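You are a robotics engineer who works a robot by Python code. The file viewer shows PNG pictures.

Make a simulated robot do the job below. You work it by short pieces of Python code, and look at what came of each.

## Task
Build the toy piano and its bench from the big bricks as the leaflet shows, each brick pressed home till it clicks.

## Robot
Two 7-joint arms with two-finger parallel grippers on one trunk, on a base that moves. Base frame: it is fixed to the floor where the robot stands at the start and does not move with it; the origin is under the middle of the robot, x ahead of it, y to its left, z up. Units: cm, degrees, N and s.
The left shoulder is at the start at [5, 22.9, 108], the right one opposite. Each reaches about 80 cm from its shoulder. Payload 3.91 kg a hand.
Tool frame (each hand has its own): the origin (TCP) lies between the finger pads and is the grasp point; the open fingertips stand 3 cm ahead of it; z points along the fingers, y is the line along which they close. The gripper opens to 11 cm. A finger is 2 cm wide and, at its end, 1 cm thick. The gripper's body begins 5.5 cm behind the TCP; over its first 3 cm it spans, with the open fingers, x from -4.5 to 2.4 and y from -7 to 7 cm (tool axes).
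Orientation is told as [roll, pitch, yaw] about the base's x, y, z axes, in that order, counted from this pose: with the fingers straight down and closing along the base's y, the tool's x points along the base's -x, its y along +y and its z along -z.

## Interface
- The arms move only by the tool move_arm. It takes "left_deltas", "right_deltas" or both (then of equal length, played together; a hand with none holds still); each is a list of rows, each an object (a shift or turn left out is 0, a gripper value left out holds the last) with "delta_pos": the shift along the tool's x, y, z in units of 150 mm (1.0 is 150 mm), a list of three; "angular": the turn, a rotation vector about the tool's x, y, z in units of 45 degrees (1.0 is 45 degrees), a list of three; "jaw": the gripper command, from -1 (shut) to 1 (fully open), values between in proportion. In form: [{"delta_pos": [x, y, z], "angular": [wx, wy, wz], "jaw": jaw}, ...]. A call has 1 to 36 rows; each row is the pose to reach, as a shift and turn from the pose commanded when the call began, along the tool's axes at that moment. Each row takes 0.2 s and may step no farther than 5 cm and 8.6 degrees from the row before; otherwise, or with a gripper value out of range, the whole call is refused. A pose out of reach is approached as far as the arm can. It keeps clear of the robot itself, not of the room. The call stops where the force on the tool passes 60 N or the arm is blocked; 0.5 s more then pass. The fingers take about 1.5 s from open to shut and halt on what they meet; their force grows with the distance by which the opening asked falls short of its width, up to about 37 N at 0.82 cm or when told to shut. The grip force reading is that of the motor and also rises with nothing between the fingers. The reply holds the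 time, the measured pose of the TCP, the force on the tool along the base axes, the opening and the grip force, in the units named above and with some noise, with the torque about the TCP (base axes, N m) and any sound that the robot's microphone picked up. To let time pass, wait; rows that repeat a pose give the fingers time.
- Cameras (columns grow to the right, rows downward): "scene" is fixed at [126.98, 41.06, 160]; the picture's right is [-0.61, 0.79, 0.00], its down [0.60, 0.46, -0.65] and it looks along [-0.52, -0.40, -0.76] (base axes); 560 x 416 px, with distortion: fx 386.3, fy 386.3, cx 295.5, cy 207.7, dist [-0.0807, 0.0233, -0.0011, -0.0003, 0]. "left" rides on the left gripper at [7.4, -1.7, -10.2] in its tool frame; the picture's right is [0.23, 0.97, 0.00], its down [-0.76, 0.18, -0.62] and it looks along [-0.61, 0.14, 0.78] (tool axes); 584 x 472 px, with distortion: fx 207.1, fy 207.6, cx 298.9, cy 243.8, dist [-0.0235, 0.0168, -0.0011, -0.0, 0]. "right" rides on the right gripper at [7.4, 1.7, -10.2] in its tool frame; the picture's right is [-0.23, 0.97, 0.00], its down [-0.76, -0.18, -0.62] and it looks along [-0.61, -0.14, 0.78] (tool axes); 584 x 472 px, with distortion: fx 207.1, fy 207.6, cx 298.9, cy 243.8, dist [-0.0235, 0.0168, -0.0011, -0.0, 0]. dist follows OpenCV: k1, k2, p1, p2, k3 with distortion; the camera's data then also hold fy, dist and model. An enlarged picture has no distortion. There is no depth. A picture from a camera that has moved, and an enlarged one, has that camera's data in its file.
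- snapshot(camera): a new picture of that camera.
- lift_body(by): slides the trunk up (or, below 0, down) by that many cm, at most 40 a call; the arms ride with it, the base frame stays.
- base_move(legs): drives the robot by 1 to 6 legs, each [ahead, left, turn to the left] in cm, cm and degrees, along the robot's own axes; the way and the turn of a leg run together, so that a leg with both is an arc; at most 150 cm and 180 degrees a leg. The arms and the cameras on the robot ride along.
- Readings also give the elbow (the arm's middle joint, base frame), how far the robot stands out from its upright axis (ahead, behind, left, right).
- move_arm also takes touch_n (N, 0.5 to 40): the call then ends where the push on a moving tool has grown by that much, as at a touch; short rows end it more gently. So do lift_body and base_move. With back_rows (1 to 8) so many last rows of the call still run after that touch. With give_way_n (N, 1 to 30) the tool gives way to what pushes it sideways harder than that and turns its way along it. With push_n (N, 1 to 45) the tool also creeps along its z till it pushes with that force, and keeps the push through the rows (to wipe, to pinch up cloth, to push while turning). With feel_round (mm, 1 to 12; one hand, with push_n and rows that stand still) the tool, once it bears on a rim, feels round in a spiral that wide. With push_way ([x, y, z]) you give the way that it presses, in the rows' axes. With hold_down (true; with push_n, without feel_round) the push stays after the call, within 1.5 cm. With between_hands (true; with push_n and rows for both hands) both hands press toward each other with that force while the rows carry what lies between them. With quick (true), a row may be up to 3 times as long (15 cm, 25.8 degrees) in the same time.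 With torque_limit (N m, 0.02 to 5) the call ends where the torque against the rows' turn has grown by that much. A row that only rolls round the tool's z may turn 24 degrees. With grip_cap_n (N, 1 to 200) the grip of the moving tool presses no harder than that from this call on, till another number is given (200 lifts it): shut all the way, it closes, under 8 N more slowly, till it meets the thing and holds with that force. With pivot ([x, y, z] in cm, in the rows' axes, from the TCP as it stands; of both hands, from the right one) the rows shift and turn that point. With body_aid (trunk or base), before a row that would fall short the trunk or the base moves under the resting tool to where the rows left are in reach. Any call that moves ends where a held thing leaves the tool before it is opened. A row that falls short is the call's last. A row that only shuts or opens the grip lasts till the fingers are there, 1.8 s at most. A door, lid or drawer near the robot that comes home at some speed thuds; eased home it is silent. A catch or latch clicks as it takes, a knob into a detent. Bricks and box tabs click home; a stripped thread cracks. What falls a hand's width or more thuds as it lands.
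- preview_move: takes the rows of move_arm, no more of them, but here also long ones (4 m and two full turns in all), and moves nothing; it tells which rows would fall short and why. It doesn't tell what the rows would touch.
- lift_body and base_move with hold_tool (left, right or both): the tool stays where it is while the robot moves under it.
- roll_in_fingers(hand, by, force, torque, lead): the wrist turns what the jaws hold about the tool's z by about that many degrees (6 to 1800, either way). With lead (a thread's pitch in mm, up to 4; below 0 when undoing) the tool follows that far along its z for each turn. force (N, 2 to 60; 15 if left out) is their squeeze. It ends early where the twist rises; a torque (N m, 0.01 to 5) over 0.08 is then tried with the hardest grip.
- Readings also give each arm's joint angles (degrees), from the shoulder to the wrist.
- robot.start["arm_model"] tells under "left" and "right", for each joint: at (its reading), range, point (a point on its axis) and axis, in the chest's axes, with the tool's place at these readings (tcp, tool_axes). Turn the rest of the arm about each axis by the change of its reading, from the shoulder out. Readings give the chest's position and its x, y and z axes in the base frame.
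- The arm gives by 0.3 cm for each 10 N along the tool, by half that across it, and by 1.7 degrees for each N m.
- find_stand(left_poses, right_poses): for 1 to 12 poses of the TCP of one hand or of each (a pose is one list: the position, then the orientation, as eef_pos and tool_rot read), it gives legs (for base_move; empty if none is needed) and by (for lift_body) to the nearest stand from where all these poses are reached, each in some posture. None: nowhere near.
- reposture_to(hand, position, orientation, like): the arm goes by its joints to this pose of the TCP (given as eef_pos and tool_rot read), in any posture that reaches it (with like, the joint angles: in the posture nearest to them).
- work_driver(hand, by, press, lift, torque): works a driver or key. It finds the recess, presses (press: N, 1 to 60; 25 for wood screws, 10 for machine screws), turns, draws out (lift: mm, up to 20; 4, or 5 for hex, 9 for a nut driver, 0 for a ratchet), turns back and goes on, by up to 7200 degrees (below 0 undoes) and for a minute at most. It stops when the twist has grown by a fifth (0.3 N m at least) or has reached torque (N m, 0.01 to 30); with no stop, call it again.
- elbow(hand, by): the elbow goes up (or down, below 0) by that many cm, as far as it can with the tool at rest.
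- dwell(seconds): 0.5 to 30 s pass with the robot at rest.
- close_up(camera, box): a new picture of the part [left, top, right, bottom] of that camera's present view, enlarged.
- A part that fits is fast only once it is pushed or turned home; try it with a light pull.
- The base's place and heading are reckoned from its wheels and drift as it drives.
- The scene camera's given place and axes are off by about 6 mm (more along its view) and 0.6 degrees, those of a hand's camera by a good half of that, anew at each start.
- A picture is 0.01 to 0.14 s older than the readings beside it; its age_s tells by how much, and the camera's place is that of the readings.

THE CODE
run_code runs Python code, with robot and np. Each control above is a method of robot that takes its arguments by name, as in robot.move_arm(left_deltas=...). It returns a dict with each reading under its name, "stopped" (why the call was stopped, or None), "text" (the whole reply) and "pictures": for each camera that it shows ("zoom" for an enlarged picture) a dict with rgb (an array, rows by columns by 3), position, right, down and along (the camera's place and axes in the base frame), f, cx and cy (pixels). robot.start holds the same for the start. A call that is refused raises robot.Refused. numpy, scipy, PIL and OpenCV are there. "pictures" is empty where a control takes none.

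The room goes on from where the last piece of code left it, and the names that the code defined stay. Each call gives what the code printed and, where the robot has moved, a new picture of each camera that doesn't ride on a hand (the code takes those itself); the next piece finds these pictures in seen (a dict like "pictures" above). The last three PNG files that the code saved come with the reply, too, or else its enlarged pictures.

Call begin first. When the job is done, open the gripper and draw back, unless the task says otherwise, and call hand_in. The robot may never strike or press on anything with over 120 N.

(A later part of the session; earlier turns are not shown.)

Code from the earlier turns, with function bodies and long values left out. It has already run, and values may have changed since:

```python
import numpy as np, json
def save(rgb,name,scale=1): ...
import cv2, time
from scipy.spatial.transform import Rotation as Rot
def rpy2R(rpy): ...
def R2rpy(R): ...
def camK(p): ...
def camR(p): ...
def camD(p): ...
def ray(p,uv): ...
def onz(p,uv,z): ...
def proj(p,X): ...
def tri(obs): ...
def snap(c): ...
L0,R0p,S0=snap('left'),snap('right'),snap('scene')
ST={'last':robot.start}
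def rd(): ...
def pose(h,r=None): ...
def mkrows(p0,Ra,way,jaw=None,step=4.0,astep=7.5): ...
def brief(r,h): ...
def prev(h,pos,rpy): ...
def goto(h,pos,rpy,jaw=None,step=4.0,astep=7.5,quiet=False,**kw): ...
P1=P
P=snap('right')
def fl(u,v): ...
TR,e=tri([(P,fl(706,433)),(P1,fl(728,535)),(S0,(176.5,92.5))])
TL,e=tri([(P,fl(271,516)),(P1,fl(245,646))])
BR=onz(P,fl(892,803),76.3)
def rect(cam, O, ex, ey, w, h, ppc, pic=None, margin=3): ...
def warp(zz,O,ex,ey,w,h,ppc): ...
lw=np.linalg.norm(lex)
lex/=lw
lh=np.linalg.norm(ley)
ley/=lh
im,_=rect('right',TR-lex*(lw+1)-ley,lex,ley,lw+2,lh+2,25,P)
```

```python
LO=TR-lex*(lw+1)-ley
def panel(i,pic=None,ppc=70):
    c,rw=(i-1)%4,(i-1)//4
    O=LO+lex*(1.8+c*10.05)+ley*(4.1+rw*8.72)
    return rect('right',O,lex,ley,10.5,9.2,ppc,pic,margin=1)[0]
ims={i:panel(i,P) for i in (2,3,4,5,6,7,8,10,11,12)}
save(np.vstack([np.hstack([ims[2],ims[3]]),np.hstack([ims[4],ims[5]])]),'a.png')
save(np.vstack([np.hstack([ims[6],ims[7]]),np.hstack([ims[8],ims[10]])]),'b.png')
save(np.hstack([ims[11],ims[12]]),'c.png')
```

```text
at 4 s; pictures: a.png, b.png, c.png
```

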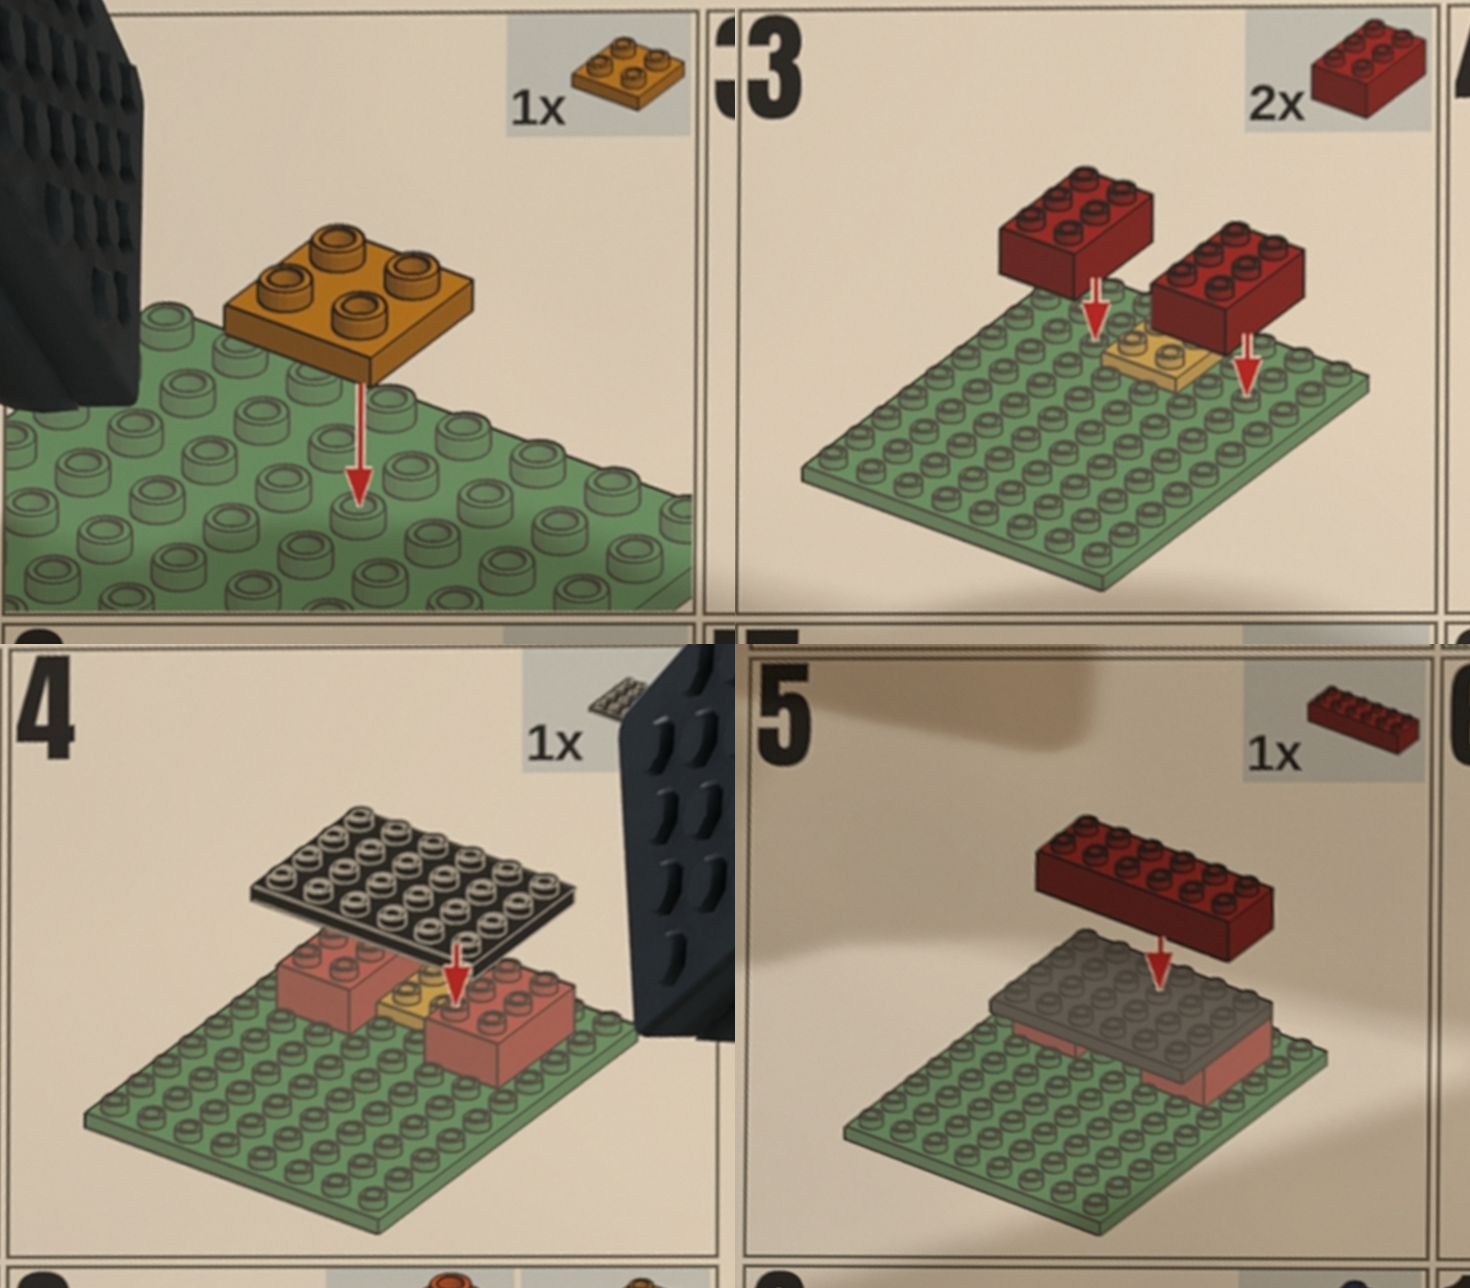

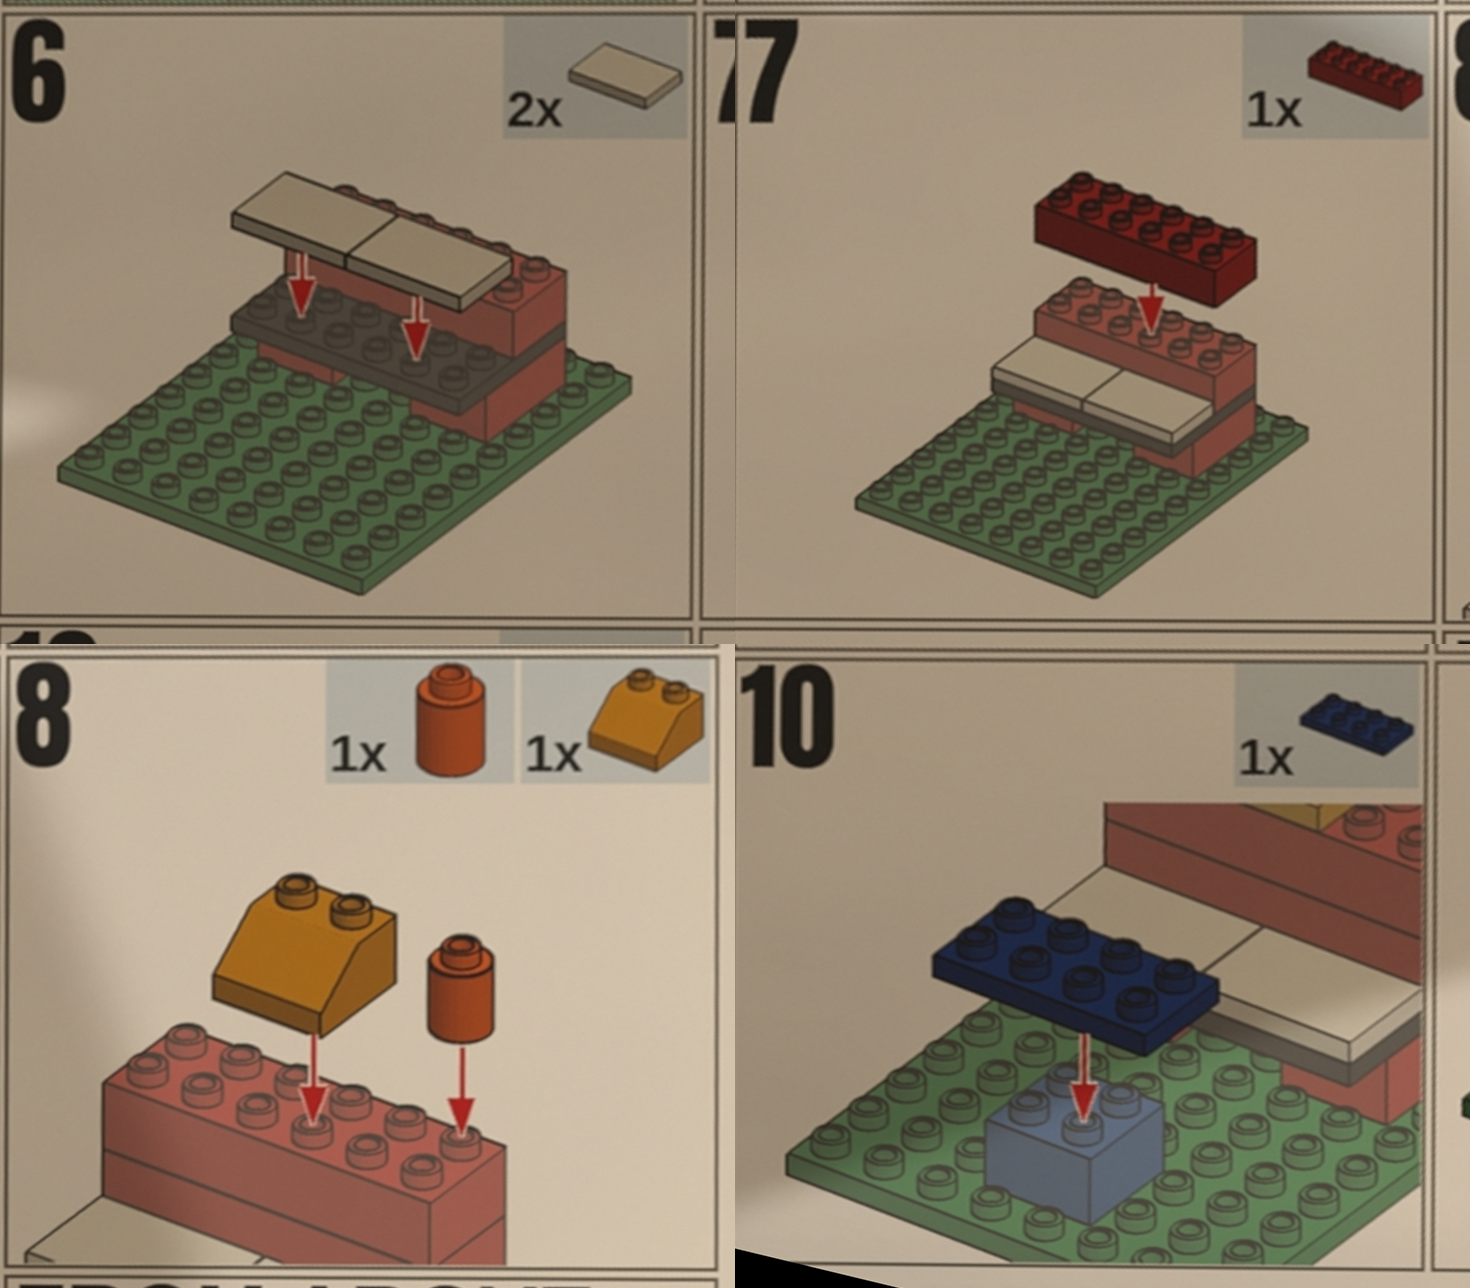

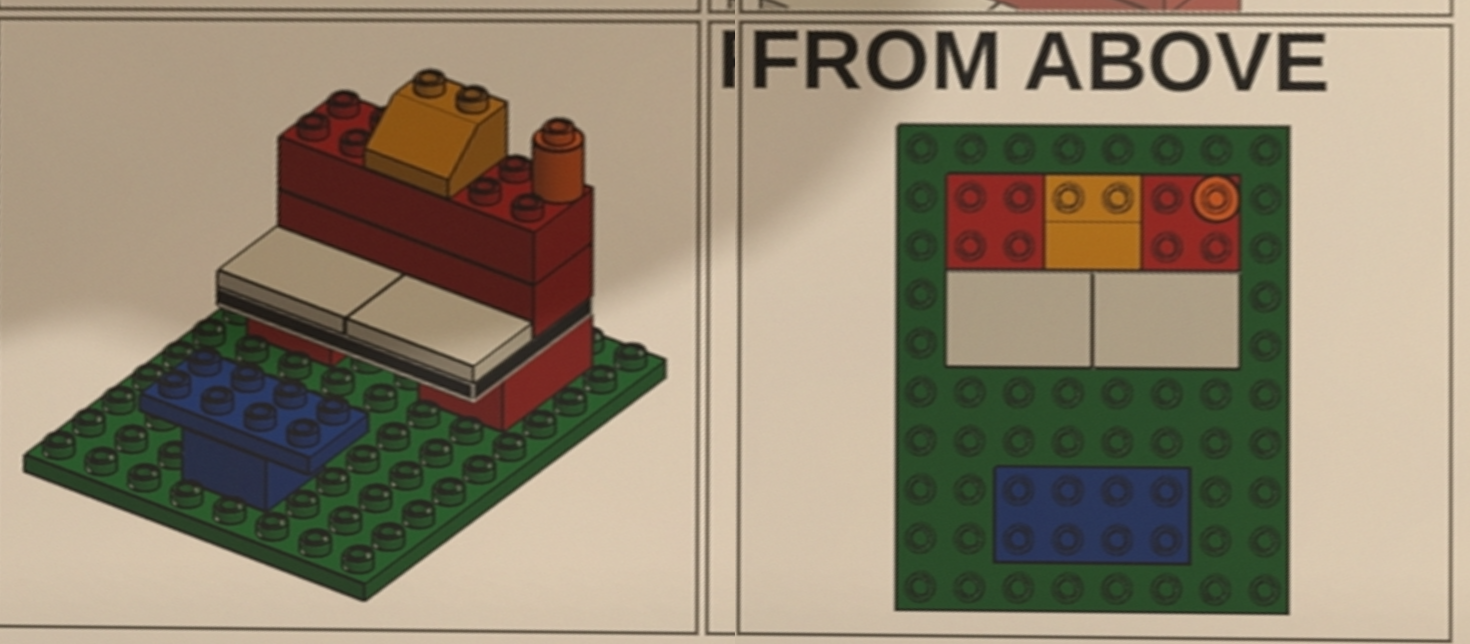

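```python
S=snap('scene')
z=robot.close_up(camera='scene',box=[0,0,340,260])['pictures']['zoom'];save(z['rgb'],'a.png',2)
z2=robot.close_up(camera='scene',box=[300,0,560,260])['pictures']['zoom'];save(z2['rgb'],'b.png',2)
for k,(uv,h) in {'crate_bl':((121,158),0),'crate_br':((172,133),0),'crate_tl':((100,118),18),'crate_tr':((153,99),18),'crate_tfr':((168,119),18),'crate_tfl':((111,138),18),'chair_l':((146,99),0),'chair_r':((257,67),0),'gate':((68,170),0),'gate2':((0,230),0),'gate3':((36,103),0),'lamp':((298,73),0),'leg':((330,106),0),'sofa_arm':((105,200),60),'sofa_arm2':((150,230),60),'tableleg':((193,280),0),'footR':((368,195),0),'footL':((403,232),0)}.items(): print(k,onz(S,uv,h).round(0))
print(onz(R0p,(245,135),0),onz(R0p,(390,147),0),onz(R0p,(86,202),0),onz(R0p,(260,66),3),onz(R0p,(352,34),3))
```

```text
crate_bl [  52. -154.    0.]
crate_br [  16. -147.    0.]
crate_tl [  46. -174.   18.]
crate_tr [  13. -164.   18.]
crate_tfr [  21. -139.   18.]
crate_tfl [  54. -152.   18.]
chair_l [   2. -194.    0.]
chair_r [ -81. -158.    0.]
gate [  79. -172.    0.]
gate2 [ 128. -160.    0.]
gate3 [  55. -259.    0.]
lamp [ -94. -126.    0.]
leg [-72. -81.   0.]
sofa_arm [ 97. -67.  60.]
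sofa_arm2 [ 96. -43.  60.]
tableleg [ 84. -54.   0.]
footR [-14. -16.   0.]
footL [-3. 12.  0.]
[ 42.62058388 -37.82226541   0.        ] [65.55787232 35.493497    0.        ] [ 5.55974364e+01 -1.50242852e+02  1.42108547e-14] [ 18.9709008  -20.69242211   3.        ] [18.30414967 17.97328733  3.        ]
at 4 s; pictures: a.png, b.png
```

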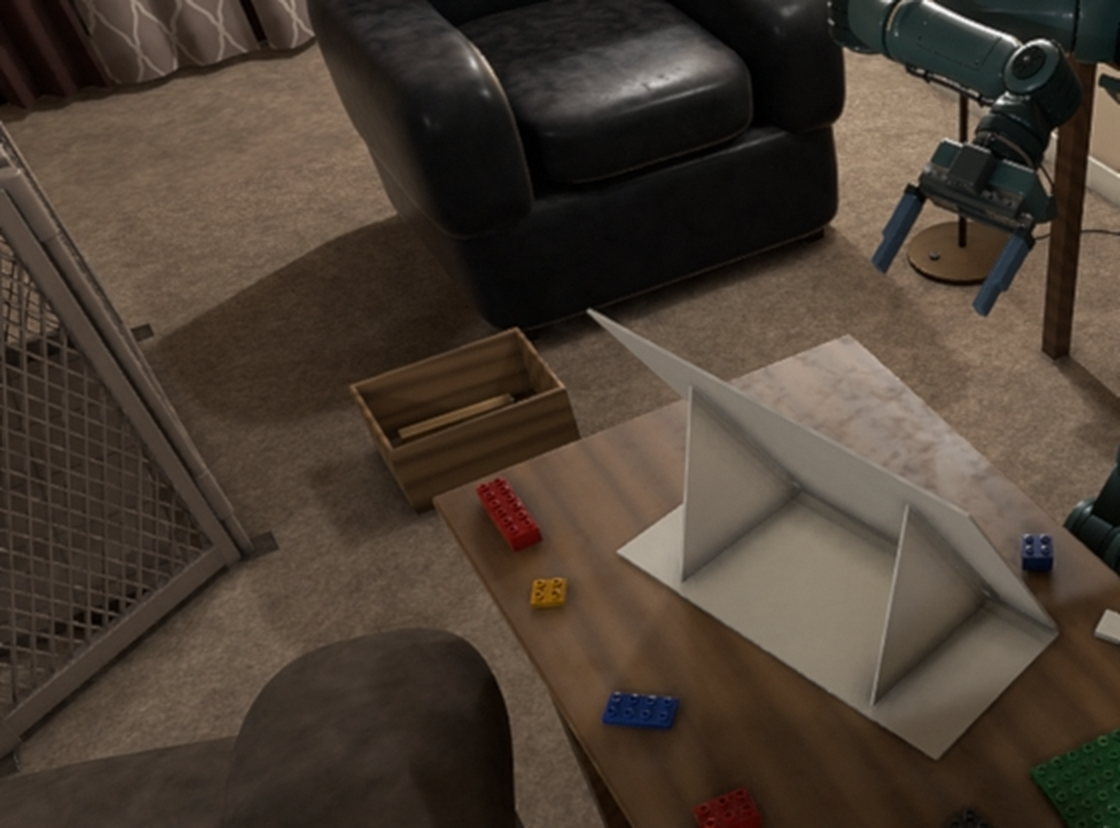

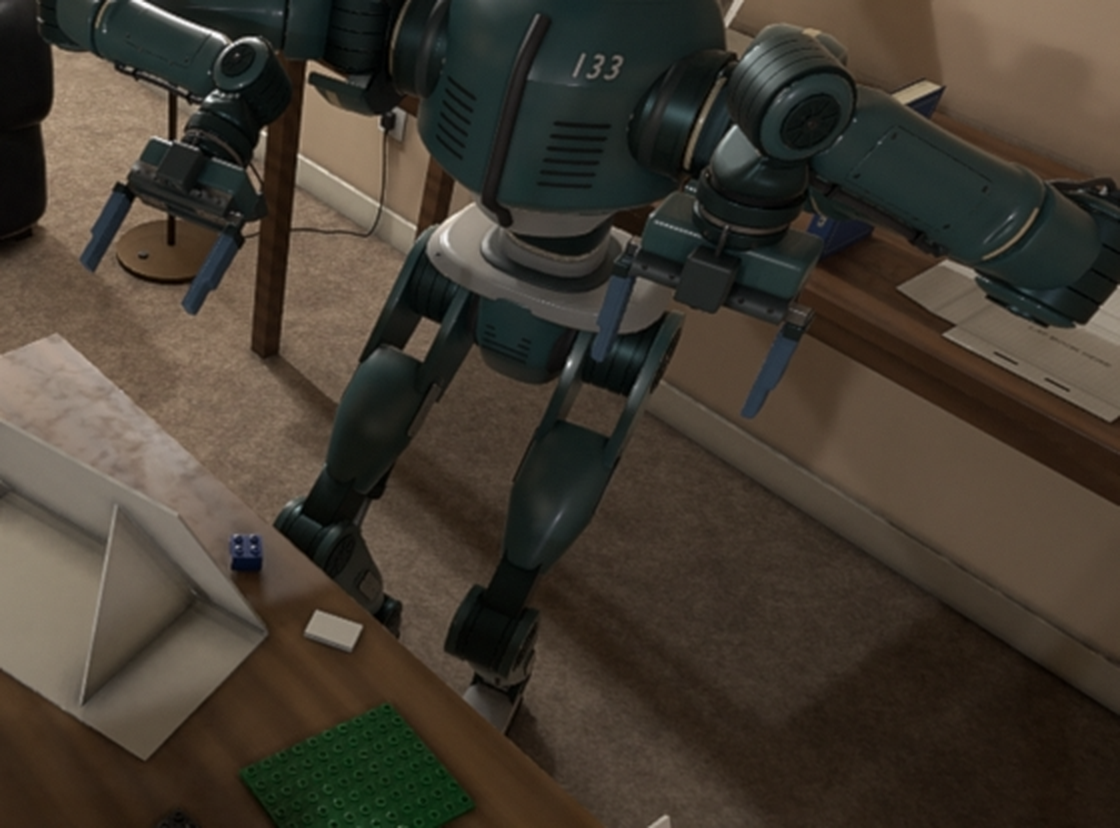

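```python
print('knee R',tri([(z2,(152,262)),(R0p,(256,42))]))
print('knee L',tri([(z2,(246,316)),(R0p,(368,12))]))
for p in ([71.7,19.7,80,0,0,0],[97.4,0.3,80,0,0,0],[99.8,12.8,80,0,0,0],[92.2,-21.4,80,0,0,0]):
    print(p,robot.find_stand(left_poses=[p])['text'],'|',robot.find_stand(right_poses=[p])['text'])
r=goto('right',[34,-20,108],[0,0,0])
print(prev('right',[34,-20,100],[0,40,0]))
```

```text
knee R (array([ 18.4371585 , -15.58536277,  48.61878377]), [1.49, 1.49])
knee L (array([18.98014562, 12.76863281, 46.2282787 ]), [0.18, 0.18])
[71.7, 19.7, 80, 0, 0, 0] legs: [[22.5, 0.0, 0.0]]
by: 0.0 | legs: [[30.0, 15.0, 0.0]]
by: 0.0
[97.4, 0.3, 80, 0, 0, 0] legs: [[30.0, 7.5, 0.0], [0.0, 0.0, -60.0]]
by: -10.0 | legs: [[30.0, 7.5, 0.0], [0.0, 0.0, 60.0]]
by: 0.0
[99.8, 12.8, 80, 0, 0, 0] legs: [[30.0, 7.5, 0.0], [0.0, 0.0, -60.0]]
by: -10.0 | legs: [[30.0, 15.0, 0.0], [0.0, 0.0, 60.0]]
by: 0.0
[92.2, -21.4, 80, 0, 0, 0] legs: [[22.5, -7.5, 0.0], [0.0, 0.0, -90.0]]
by: 0.0 | legs: [[30.0, 7.5, 0.0], [0.0, 0.0, 30.0]]
by: -20.0
right t 6.0 pos [33.88, -20.04, 108.18] rot [0.2, 0.2, 0.2] F [0.2, -0.8, 0.0] T [0.02, 0.0, 0.02] w 10.99 gf 0.1 stop None
    ["right joints allow a turn about the tool's z of: [300.0, -60.0]"]
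every row is in reach
at 6 s; pictures: scene
```

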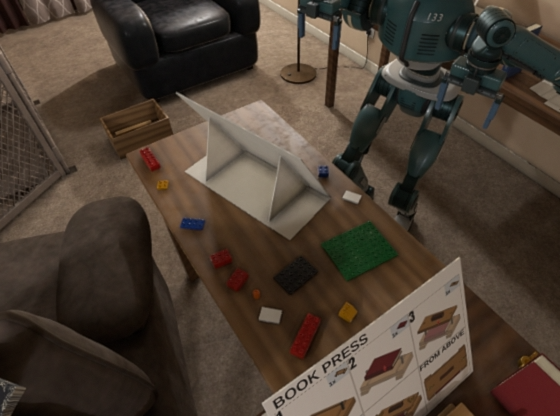

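```python
nv=np.array([0.956,-0.293,0]);tv=np.array([0.293,0.956,0])
def nt(p): p=np.array(p,float); return np.array([p[:2]@nv[:2],p[:2]@tv[:2]]).round(1)
print(nt(onz(L0,(335,233),76)),nt(onz(L0,(0,55),76)),nt(onz(R0p,(140,180),76)),nt(onz(R0p,(535,206),76)))
r=robot.lift_body(by=8);ST['last']=r
r=goto('left',[33,20,116],[0,0,0])
def drive_to(x,y,hd):
    x0,y0,h0=ST['last']['robot x, y, heading'];a=np.radians(h0)
    d=np.array([x-x0,y-y0]);legs=[]
    ah=d@[np.cos(a),np.sin(a)];le=d@[-np.sin(a),np.cos(a)]
    if np.hypot(ah,le)>0.3: legs.append([float(ah),float(le),0])
    dh=(hd-h0+180)%360-180
    if abs(dh)>0.3: legs.append([0,0,float(dh)])
    r=robot.base_move(legs=legs);ST['last']=r
    print('base',r['robot x, y, heading'],r['stopped'],'t',r['time_s'],'out',r['stands out']);return r
p=10*nv+34*tv
r=drive_to(p[0],p[1],-17)
p=22*nv+34*tv
r=drive_to(p[0],p[1],-17)
print(r['text'])
PL=snap('left');PR=snap('right')
save(PL['rgb'][::-1,::-1],'l.png',2);save(PR['rgb'][::-1,::-1],'r.png',2)
```

```text
[46.6 58.1] [45.8 -3. ] [ 46.3 -29.8] [46.5 57.9]
left t 8.7 pos [33.03, 19.91, 115.8] rot [0.1, -0.1, 0.1] F [0.3, 0.2, 0.1] T [-0.02, 0.03, 0.01] w 10.99 gf 0.0 stop None
    ["left joints allow a turn about the tool's z of: [70.0, -300.0]"]
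base [19.62, 30.19, -17.1] None t 12.9 out [38.4, 29.5, 52.7, 52.5]
base [31.15, 25.62, -17.0] None t 14.5 out [38.4, 29.5, 52.6, 52.5]
time_s: 14.5
left_eef_pos: [68.58, 34.99, 115.7]
left_tool_rot: [0.0, 0.0, -17.1]
left_contact_force: [1.0, -0.4, 0.3]
left_torque: [0.04, 0.02, -0.05]
left_gripper_width: 10.99
left_gripper_force: 0.2
left_joint angles: [118.7, 53.3, -83.9, 119.9, -59.6, 105.7, -108.1]
left_elbow: [66.34, 63.46, 126.11]
right_eef_pos: [57.82, -3.32, 116.1]
right_tool_rot: [0.1, 0.1, -17.2]
right_contact_force: [0.4, 0.6, -0.1]
right_torque: [0.01, 0.04, 0.01]
right_gripper_width: 10.99
right_gripper_force: 0.1
right_joint angles: [116.1, 52.5, -81.1, 118.1, -60.8, 107.5, -108.5]
right_elbow: [39.7, -25.33, 125.19]
trunk travel left (down, up): [-37.9, 12.4]
robot x, y, heading: [31.15, 25.62, -17.0]
stands out: [38.4, 29.5, 52.6, 52.5]
chest position: [31.03, 25.68, 116.0]
chest axes: [[0.9556, -0.2945, -0.0004], [0.2945, 0.9556, 0.0001], [0.0004, -0.0002, 1.0]]
at 14 s; pictures: scene, l.png, r.png
```

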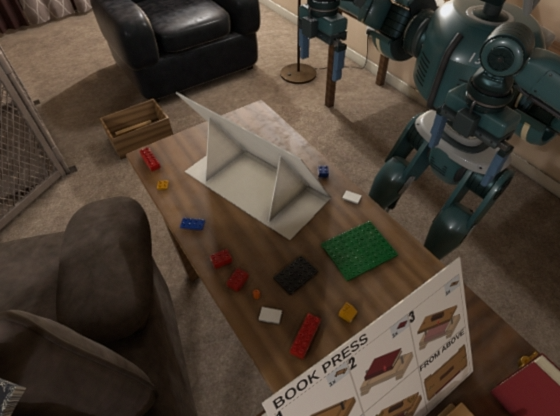

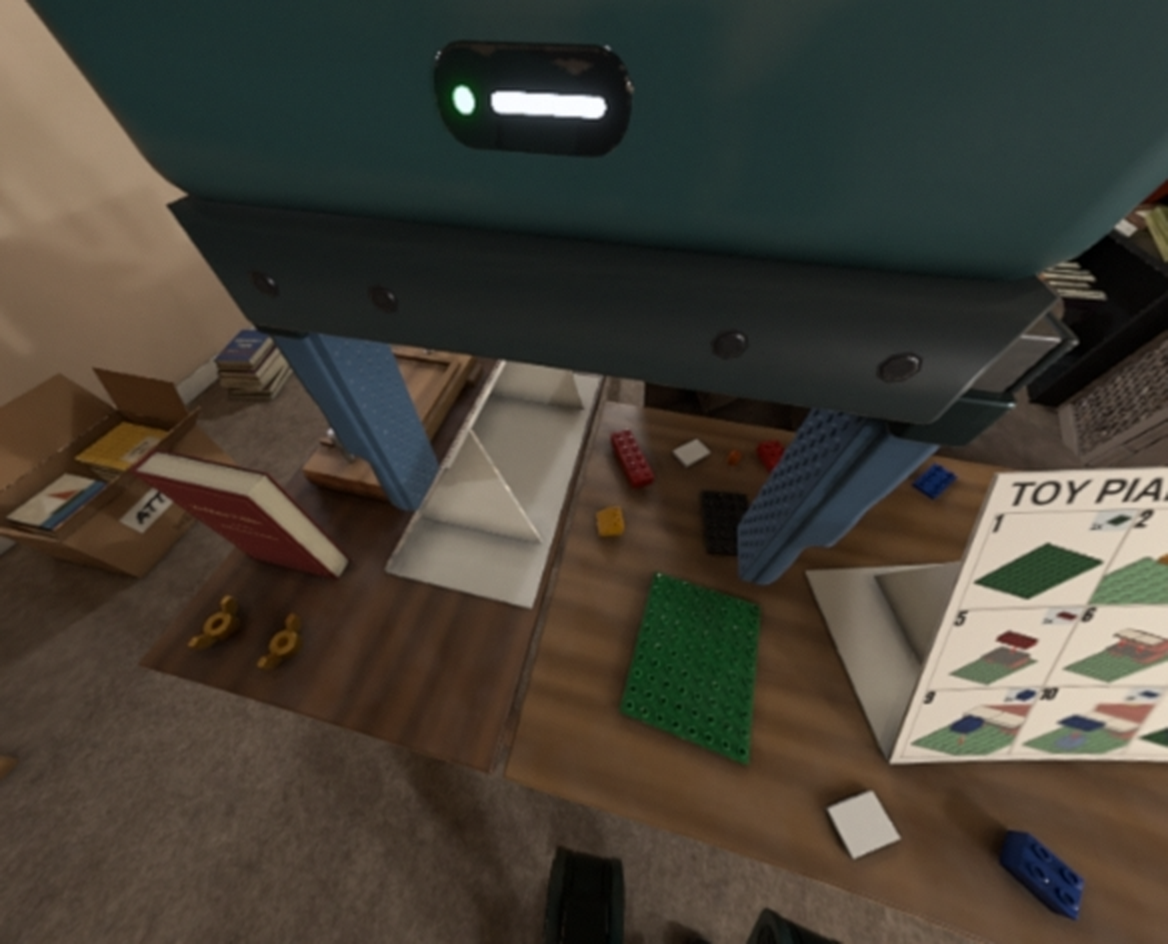

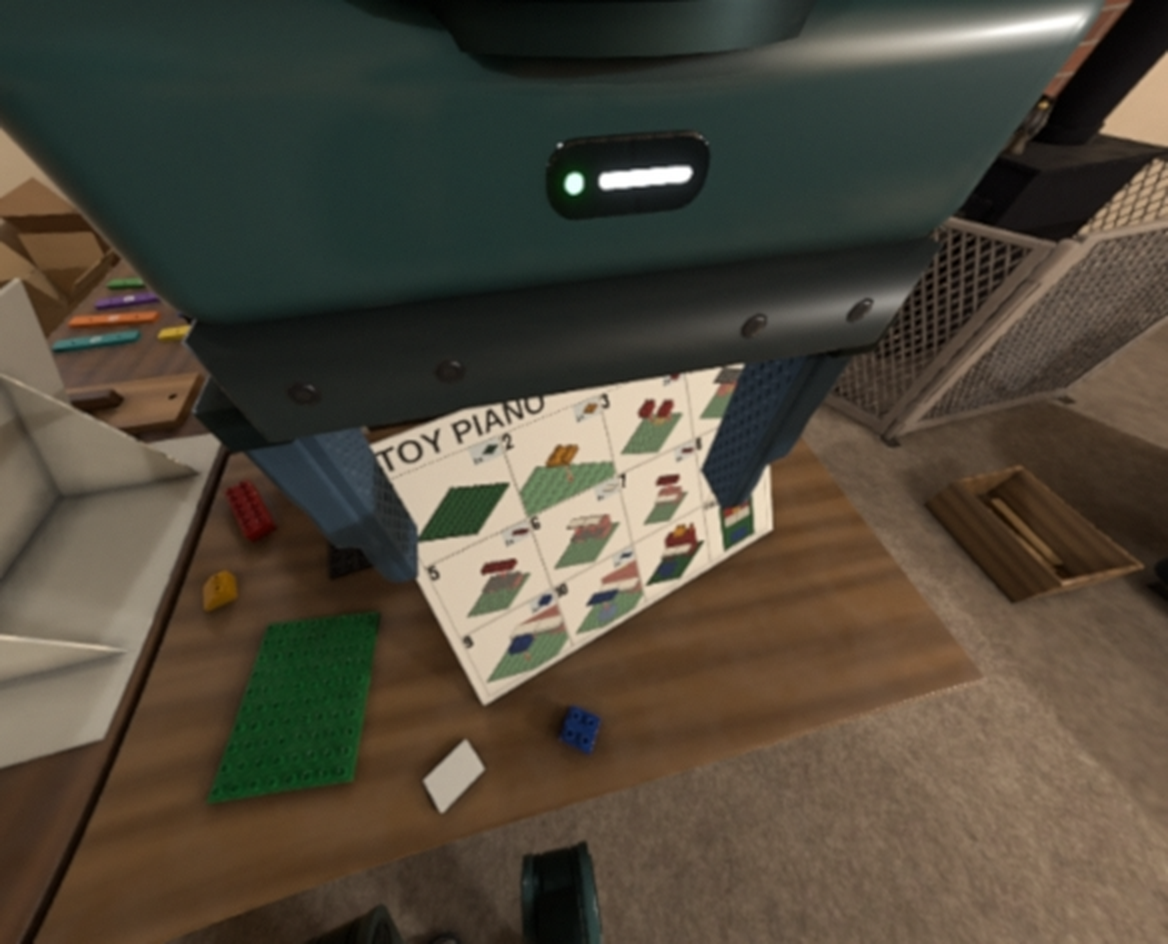

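```python
for uv in [(656,573),(760,604),(748,765),(622,712)]: print(onz(PL,fl(*uv),76.6).round(2))
for uv in [(269,624),(380,612),(352,780),(210,800)]: print(onz(PR,fl(*uv),76.6).round(2))
r=goto('left',[70,21,108],[0,0,-17])
r=goto('left',[70,21,92],[0,0,-17])
print(r['left_elbow'],r['left_joint angles'])
P=snap('left');save(P['rgb'][::-1,::-1],'l.png',2)
EX=np.array([0,-1.,0]);EY=np.array([-1.,0,0])
im,zz=rect('left',np.array([83,31,77.0]),EX,EY,22,22,45,P);save(im,'a.png');print(zz['rgb'].shape,zz['f'])
```

```text
[81.01 22.99 76.6 ]
[76.32 11.35 76.6 ]
[61.39 17.97 76.6 ]
[66.55 29.42 76.6 ]
[81.04 23.33 76.6 ]
[75.89 11.76 76.6 ]
[61.54 18.09 76.6 ]
[66.8  29.53 76.6 ]
left t 16.1 pos [70.24, 20.98, 108.08] rot [0.0, -0.1, -17.0] F [1.0, -0.2, 0.0] T [-0.02, 0.01, -0.01] w 10.99 gf 0.1 stop None
    ["left joints allow a turn about the tool's z of: [70.0, -310.0]"]
left t 17.6 pos [69.91, 20.88, 91.98] rot [0.0, 0.0, -17.1] F [0.4, 0.4, -1.0] T [0.0, -0.04, 0.01] w 10.99 gf 0.1 stop None
    ["left joints allow a turn about the tool's z of: [70.0, -270.0]"]
[73.83, 50.02, 117.12] [93.6, 28.1, -103.0, 112.2, -91.3, 78.4, -96.1]
(475, 584, 3) 476.2
at 18 s; pictures: scene, l.png, a.png
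```

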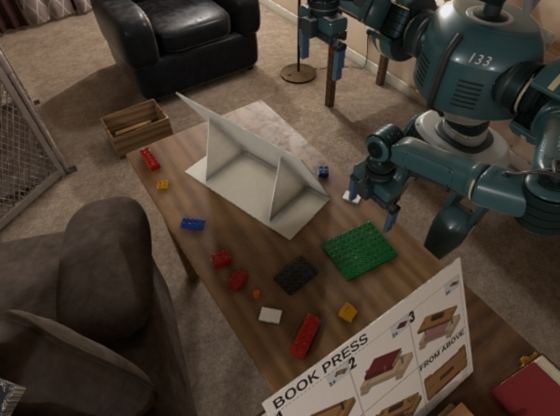

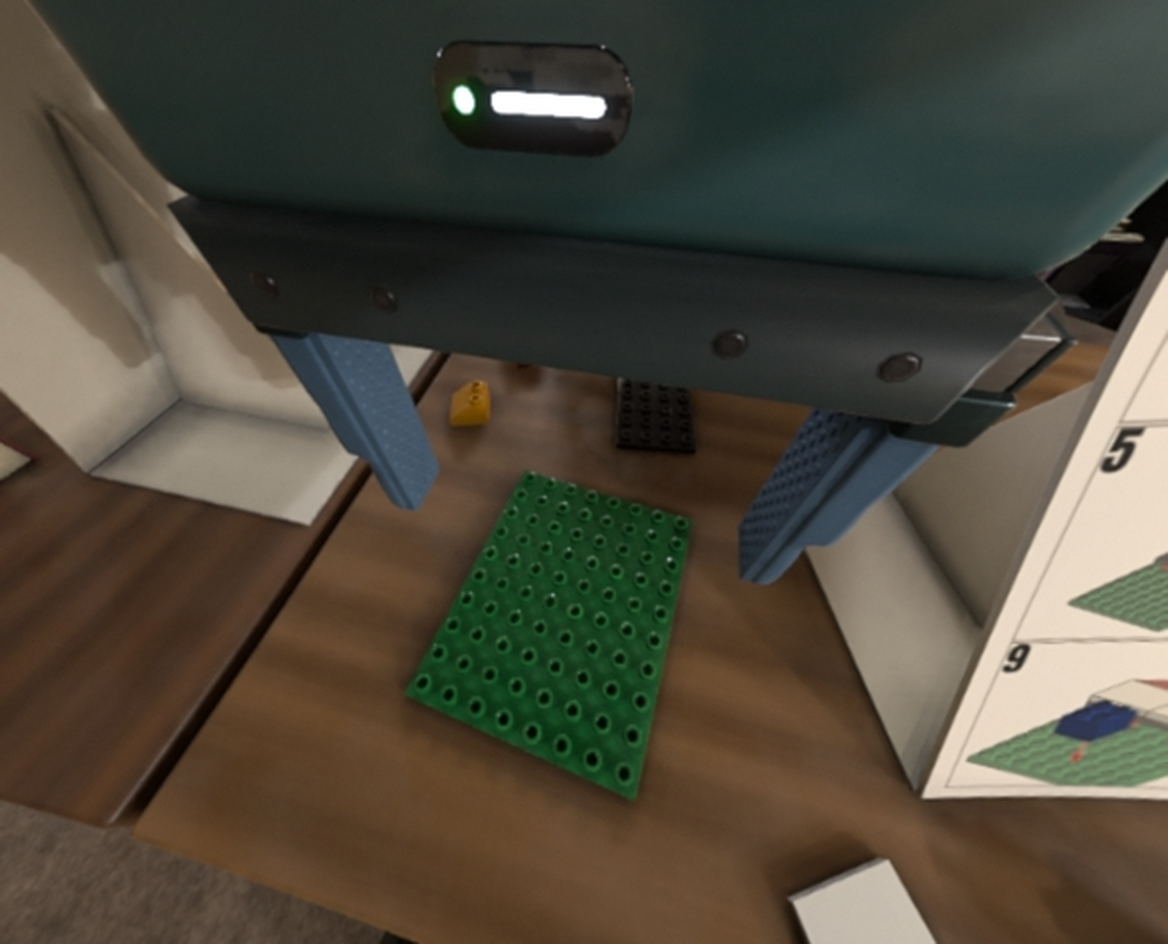

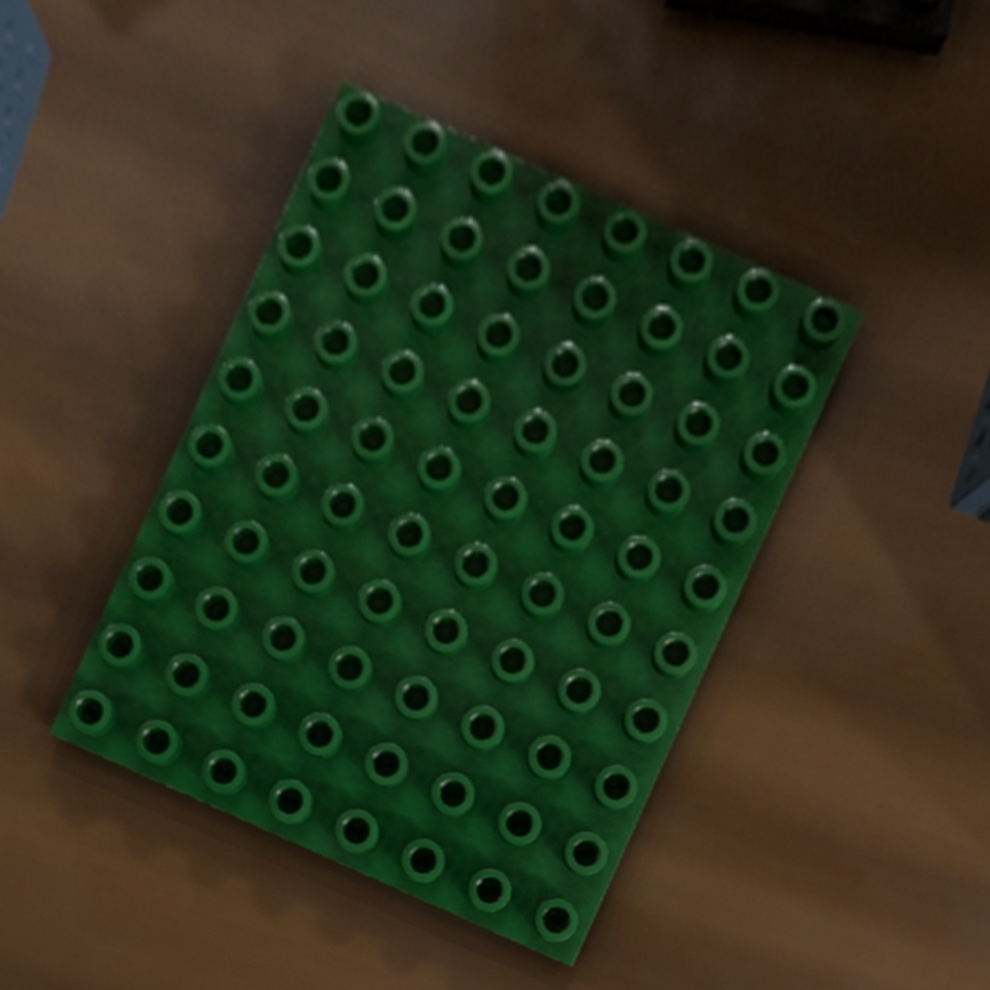

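```python
from scipy.optimize import least_squares
from scipy import ndimage as ndi
for i in range(4):
    p=snap('left');print(p['position'],p['along'],p['right'])
for i in range(4):
    r=rd();print(r['left_eef_pos'],r['left_tool_rot'],r['left_contact_force'],r['robot x, y, heading'],r['chest position'])
print(robot.snapshot(camera='left')['taken'])
def Rz(a): a=np.radians(a);return np.array([[np.cos(a),-np.sin(a),0],[np.sin(a),np.cos(a),0],[0,0,1.]])
def grid(nx,ny,pitch=1.6):
    return np.array([[(i-(nx-1)/2)*pitch,(j-(ny-1)/2)*pitch,0] for i in range(nx) for j in range(ny)])
def ringk(ppc,r0=0.285,s=0.05):
    n=int((r0+3*s)*ppc)+2;y,x=np.mgrid[-n:n+1,-n:n+1]/ppc;r=np.hypot(x,y)+1e-9
    w=np.exp(-(r-r0)**2/2/s**2);w/=w.sum();return (w*x/r).astype(np.float32),(w*y/r).astype(np.float32)
def studresp(im,ppc,r0=0.285,ch=None):
    g=im.astype(np.float32);g=g.max(2) if ch is None else g[...,ch]
    g=np.log(ndi.gaussian_filter(g,0.7)+12)
    gy,gx=np.gradient(g);m=np.hypot(gx,gy);sc=1/np.sqrt(m*m+(0.06*40/ppc)**2);gx*=sc;gy*=sc
    kx,ky=ringk(ppc,r0)
    return cv2.filter2D(gx,-1,kx)+cv2.filter2D(gy,-1,ky)
def findstuds(pic,Xs,win=0.5,ppc=40,r0=0.285,thr=0.3,dbg=None):
    Xs=np.array(Xs);zc=Xs[:,2].mean();O=np.array([Xs[:,0].max()+1.5,Xs[:,1].max()+1.5,zc])
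    w=np.ptp(Xs[:,1])+3;h=np.ptp(Xs[:,0])+3
    im=warp(pic,O,EX,EY,w,h,ppc);Rsp=studresp(im,ppc,r0);out=[];n=int(win*ppc)
    for k,X in enumerate(Xs):
        u=int((O[1]-X[1])*ppc);v=int((O[0]-X[0])*ppc);sub=Rsp[v-n:v+n+1,u-n:u+n+1]
        j,i=np.unravel_index(sub.argmax(),sub.shape)
        if min(i,j)==0 or max(i,j)==2*n or sub[j,i]<thr: continue
        du=0.5*(sub[j,i-1]-sub[j,i+1])/(sub[j,i-1]-2*sub[j,i]+sub[j,i+1]);dv=0.5*(sub[j-1,i]-sub[j+1,i])/(sub[j-1,i]-2*sub[j,i]+sub[j+1,i])
        uu=u-n+i+du;vv=v-n+j+dv
        out.append((k,O+EX*(uu+.5)/ppc+EY*(vv+.5)/ppc,float(sub[j,i])))
    if dbg:
        im=im.copy()
        for k,X,s in out: cv2.circle(im,(int(((O[1]-X[1])*ppc-.5)*16),int(((O[0]-X[0])*ppc-.5)*16)),int(r0*ppc*16),(255,255,0),1,cv2.LINE_AA,4)
        save(im,dbg)
    return out
G=grid(10,8)
c0=np.array([83-(112+920)/2/45,31-(357+555)/2/45,77.0]);print(c0)
f=findstuds(zz,G@Rz(-24.05).T+c0,dbg='a.png');print(len(f),np.round([s for _,_,s in f],2))
idx=[k for k,_,_ in f];Xf=np.array([X for _,X,_ in f])
s=least_squares(lambda q:((G[idx]*q[3])@Rz(q[2]).T+[q[0],q[1],77]-Xf)[:,:2].ravel(),[c0[0],c0[1],-24,1]);print(s.x,s.fun.std())
```

```text
[ 62.32  21.29 102.18] [ 0.6215 -0.0424 -0.7822] [6.860e-02 9.976e-01 5.000e-04]
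[ 62.32  21.29 102.18] [ 0.6215 -0.0424 -0.7822] [6.860e-02 9.976e-01 5.000e-04]
[ 62.32  21.29 102.18] [ 0.6215 -0.0424 -0.7822] [6.860e-02 9.976e-01 5.000e-04]
[ 62.32  21.29 102.18] [ 0.6215 -0.0424 -0.7822] [6.860e-02 9.976e-01 5.000e-04]
[69.92, 20.85, 92.12] [0.0, 0.0, -17.1] [-0.4, 0.0, -0.1] [31.19, 25.6, -17.0] [31.23, 25.74, 115.78]
[69.94, 20.86, 92.13] [0.0, 0.0, -17.1] [-0.6, 0.0, 0.0] [31.19, 25.6, -17.0] [31.24, 25.74, 115.78]
[69.94, 20.86, 92.13] [0.0, 0.0, -17.1] [0.2, -0.8, -0.3] [31.19, 25.6, -17.0] [31.23, 25.74, 115.78]
[69.93, 20.86, 92.13] [0.0, 0.0, -17.1] [-0.3, -0.6, 0.0] [31.19, 25.6, -17.0] [31.23, 25.74, 115.78]

[71.53333333 20.86666667 77.        ]
80 [0.81 0.78 0.79 0.8  0.78 0.78 0.78 0.77 0.81 0.81 0.78 0.79 0.79 0.79
 0.78 0.78 0.81 0.8  0.79 0.79 0.8  0.78 0.79 0.79 0.79 0.77 0.78 0.78
 0.79 0.78 0.79 0.78 0.78 0.78 0.78 0.78 0.77 0.79 0.78 0.79 0.8  0.78
 0.79 0.78 0.79 0.79 0.78 0.8  0.82 0.78 0.8  0.77 0.79 0.78 0.79 0.8
 0.82 0.81 0.81 0.78 0.8  0.8  0.81 0.81 0.84 0.81 0.82 0.81 0.8  0.82
 0.83 0.83 0.84 0.83 0.81 0.79 0.8  0.83 0.82 0.83]
[ 71.52905758  20.81919441 -24.05283849   1.01391687] 0.004005817382216842
at 20 s; pictures: scene, a.png
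```

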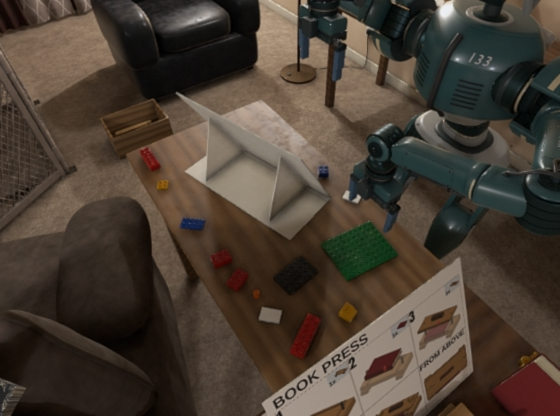

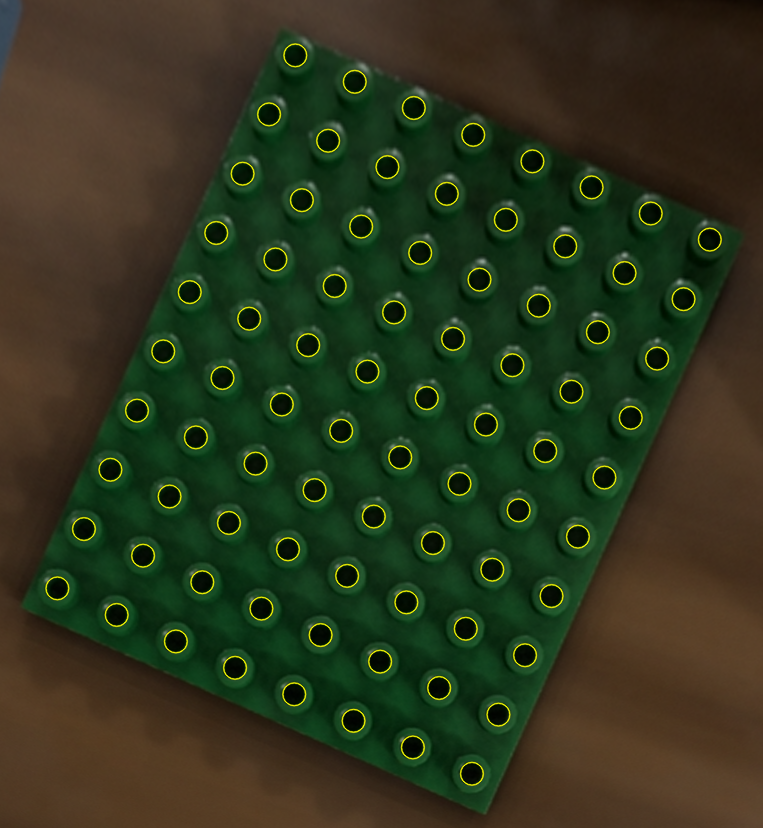

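```python
DT={'left':np.zeros(6),'right':np.zeros(6)}
def corr(p,h,d=None):
    d=DT[h] if d is None else d
    q=dict(p);Rc=camR(p).T;u,_,vt=np.linalg.svd(Rc);Rc=u@vt
    Rn=Rc@Rot.from_rotvec(d[3:],degrees=True).as_matrix()
    q['position']=np.array(p['position'])+Rc@d[:3];q['right'],q['down'],q['along']=Rn.T;q['raw']=p
    return q
def zoomon(h,Xs,margin=4,pic=None):
    pic=pic or snap(h); pc=corr(pic,h) if h!='scene' else pic
    uv=proj(pc,Xs);H,W=pic['rgb'].shape[:2]
    box=[int(max(0,uv[:,0].min()-margin)),int(max(0,uv[:,1].min()-margin)),int(min(W,uv[:,0].max()+margin)),int(min(H,uv[:,1].max()+margin))]
    zz=robot.close_up(camera=h,box=box)['pictures']['zoom']
    return corr(zz,h) if h!='scene' else zz
def settle(t=1.0):
    r=robot.dwell(seconds=t);ST['last']=r;return r
BP=np.array([71.4,20.83,77.35]);BY=-24.05
CAL={'left':[],'right':[]}
def calview(h):
    r=settle();Xs=G@Rz(BY).T+BP
    zz=zoomon(h,Xs,8);f=findstuds(zz,Xs,thr=0.6,win=0.6)
    idx=[k for k,_,_ in f];Xf=np.array([X for _,X,_ in f])
    CAL[h].append((zz['raw'],idx,proj(zz,Xf),r))
    print(len(f),(Xf-Xs[idx]).mean(0).round(3),'elbow',r[h+'_elbow'],r[h+'_joint angles'])
calview('left')
for pos,rpy in [([71,21,87],[0,0,-24]),([71,21,90],[0,0,-70]),([71,22,90],[0,0,20]),([71,22,90],[0,0,66]),([71,22,92],[0,0,110]),([71,22,90],[0,0,156]),([71,22,92],[0,0,66]),([65,22,92],[0,-20,-10]),([74,21,95],[0,15,-24]),([71,25,92],[-20,0,-24]),([71,21,100],[0,0,-24])]:
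    r=goto('left',pos,rpy,quiet=True)
    if r['stopped']: print(r['stopped']);break
    calview('left')
```

```text
80 [0.067 0.041 0.   ] elbow [73.83, 50.02, 117.12] [93.7, 28.2, -103.0, 112.3, -91.3, 78.4, -96.1]
80 [-0.016  0.123  0.   ] elbow [73.67, 49.71, 115.22] [90.0, 27.0, -108.6, 108.2, -95.8, 72.5, -104.9]
79 [-0.097  0.423  0.   ] elbow [73.68, 49.75, 116.87] [93.5, 27.7, -106.5, 109.7, -92.1, 75.0, -150.7]
80 [ 0.08  -0.156  0.   ] elbow [73.31, 51.21, 115.95] [91.3, 29.9, -104.7, 111.0, -94.0, 76.6, -61.7]
80 [0.443 0.039 0.   ] elbow [73.53, 50.88, 115.56] [89.6, 30.1, -103.5, 111.0, -95.5, 77.2, -15.2]
Traceback (most recent call last):
  File "code14", line 29, in <module>
    calview('left')
    ~~~~~~~^^^^^^^^
  File "code14", line 23, in calview
    CAL[h].append((zz['raw'],idx,proj(zz,Xf),r))
                                 ~~~~^^^^^^^
  File "code2", line 18, in proj
    X=np.atleast_2d(np.array(X,float)); Xc=(X-np.array(p['position']))@camR(p).T
                                            ~^~~~~~~~~~~~~~~~~~~~~~~~
ValueError: operands could not be broadcast together with shapes (1,0) (3,)
at 34 s; pictures: scene, 082_zoom.png, 086_zoom.png, 090_zoom.png
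```

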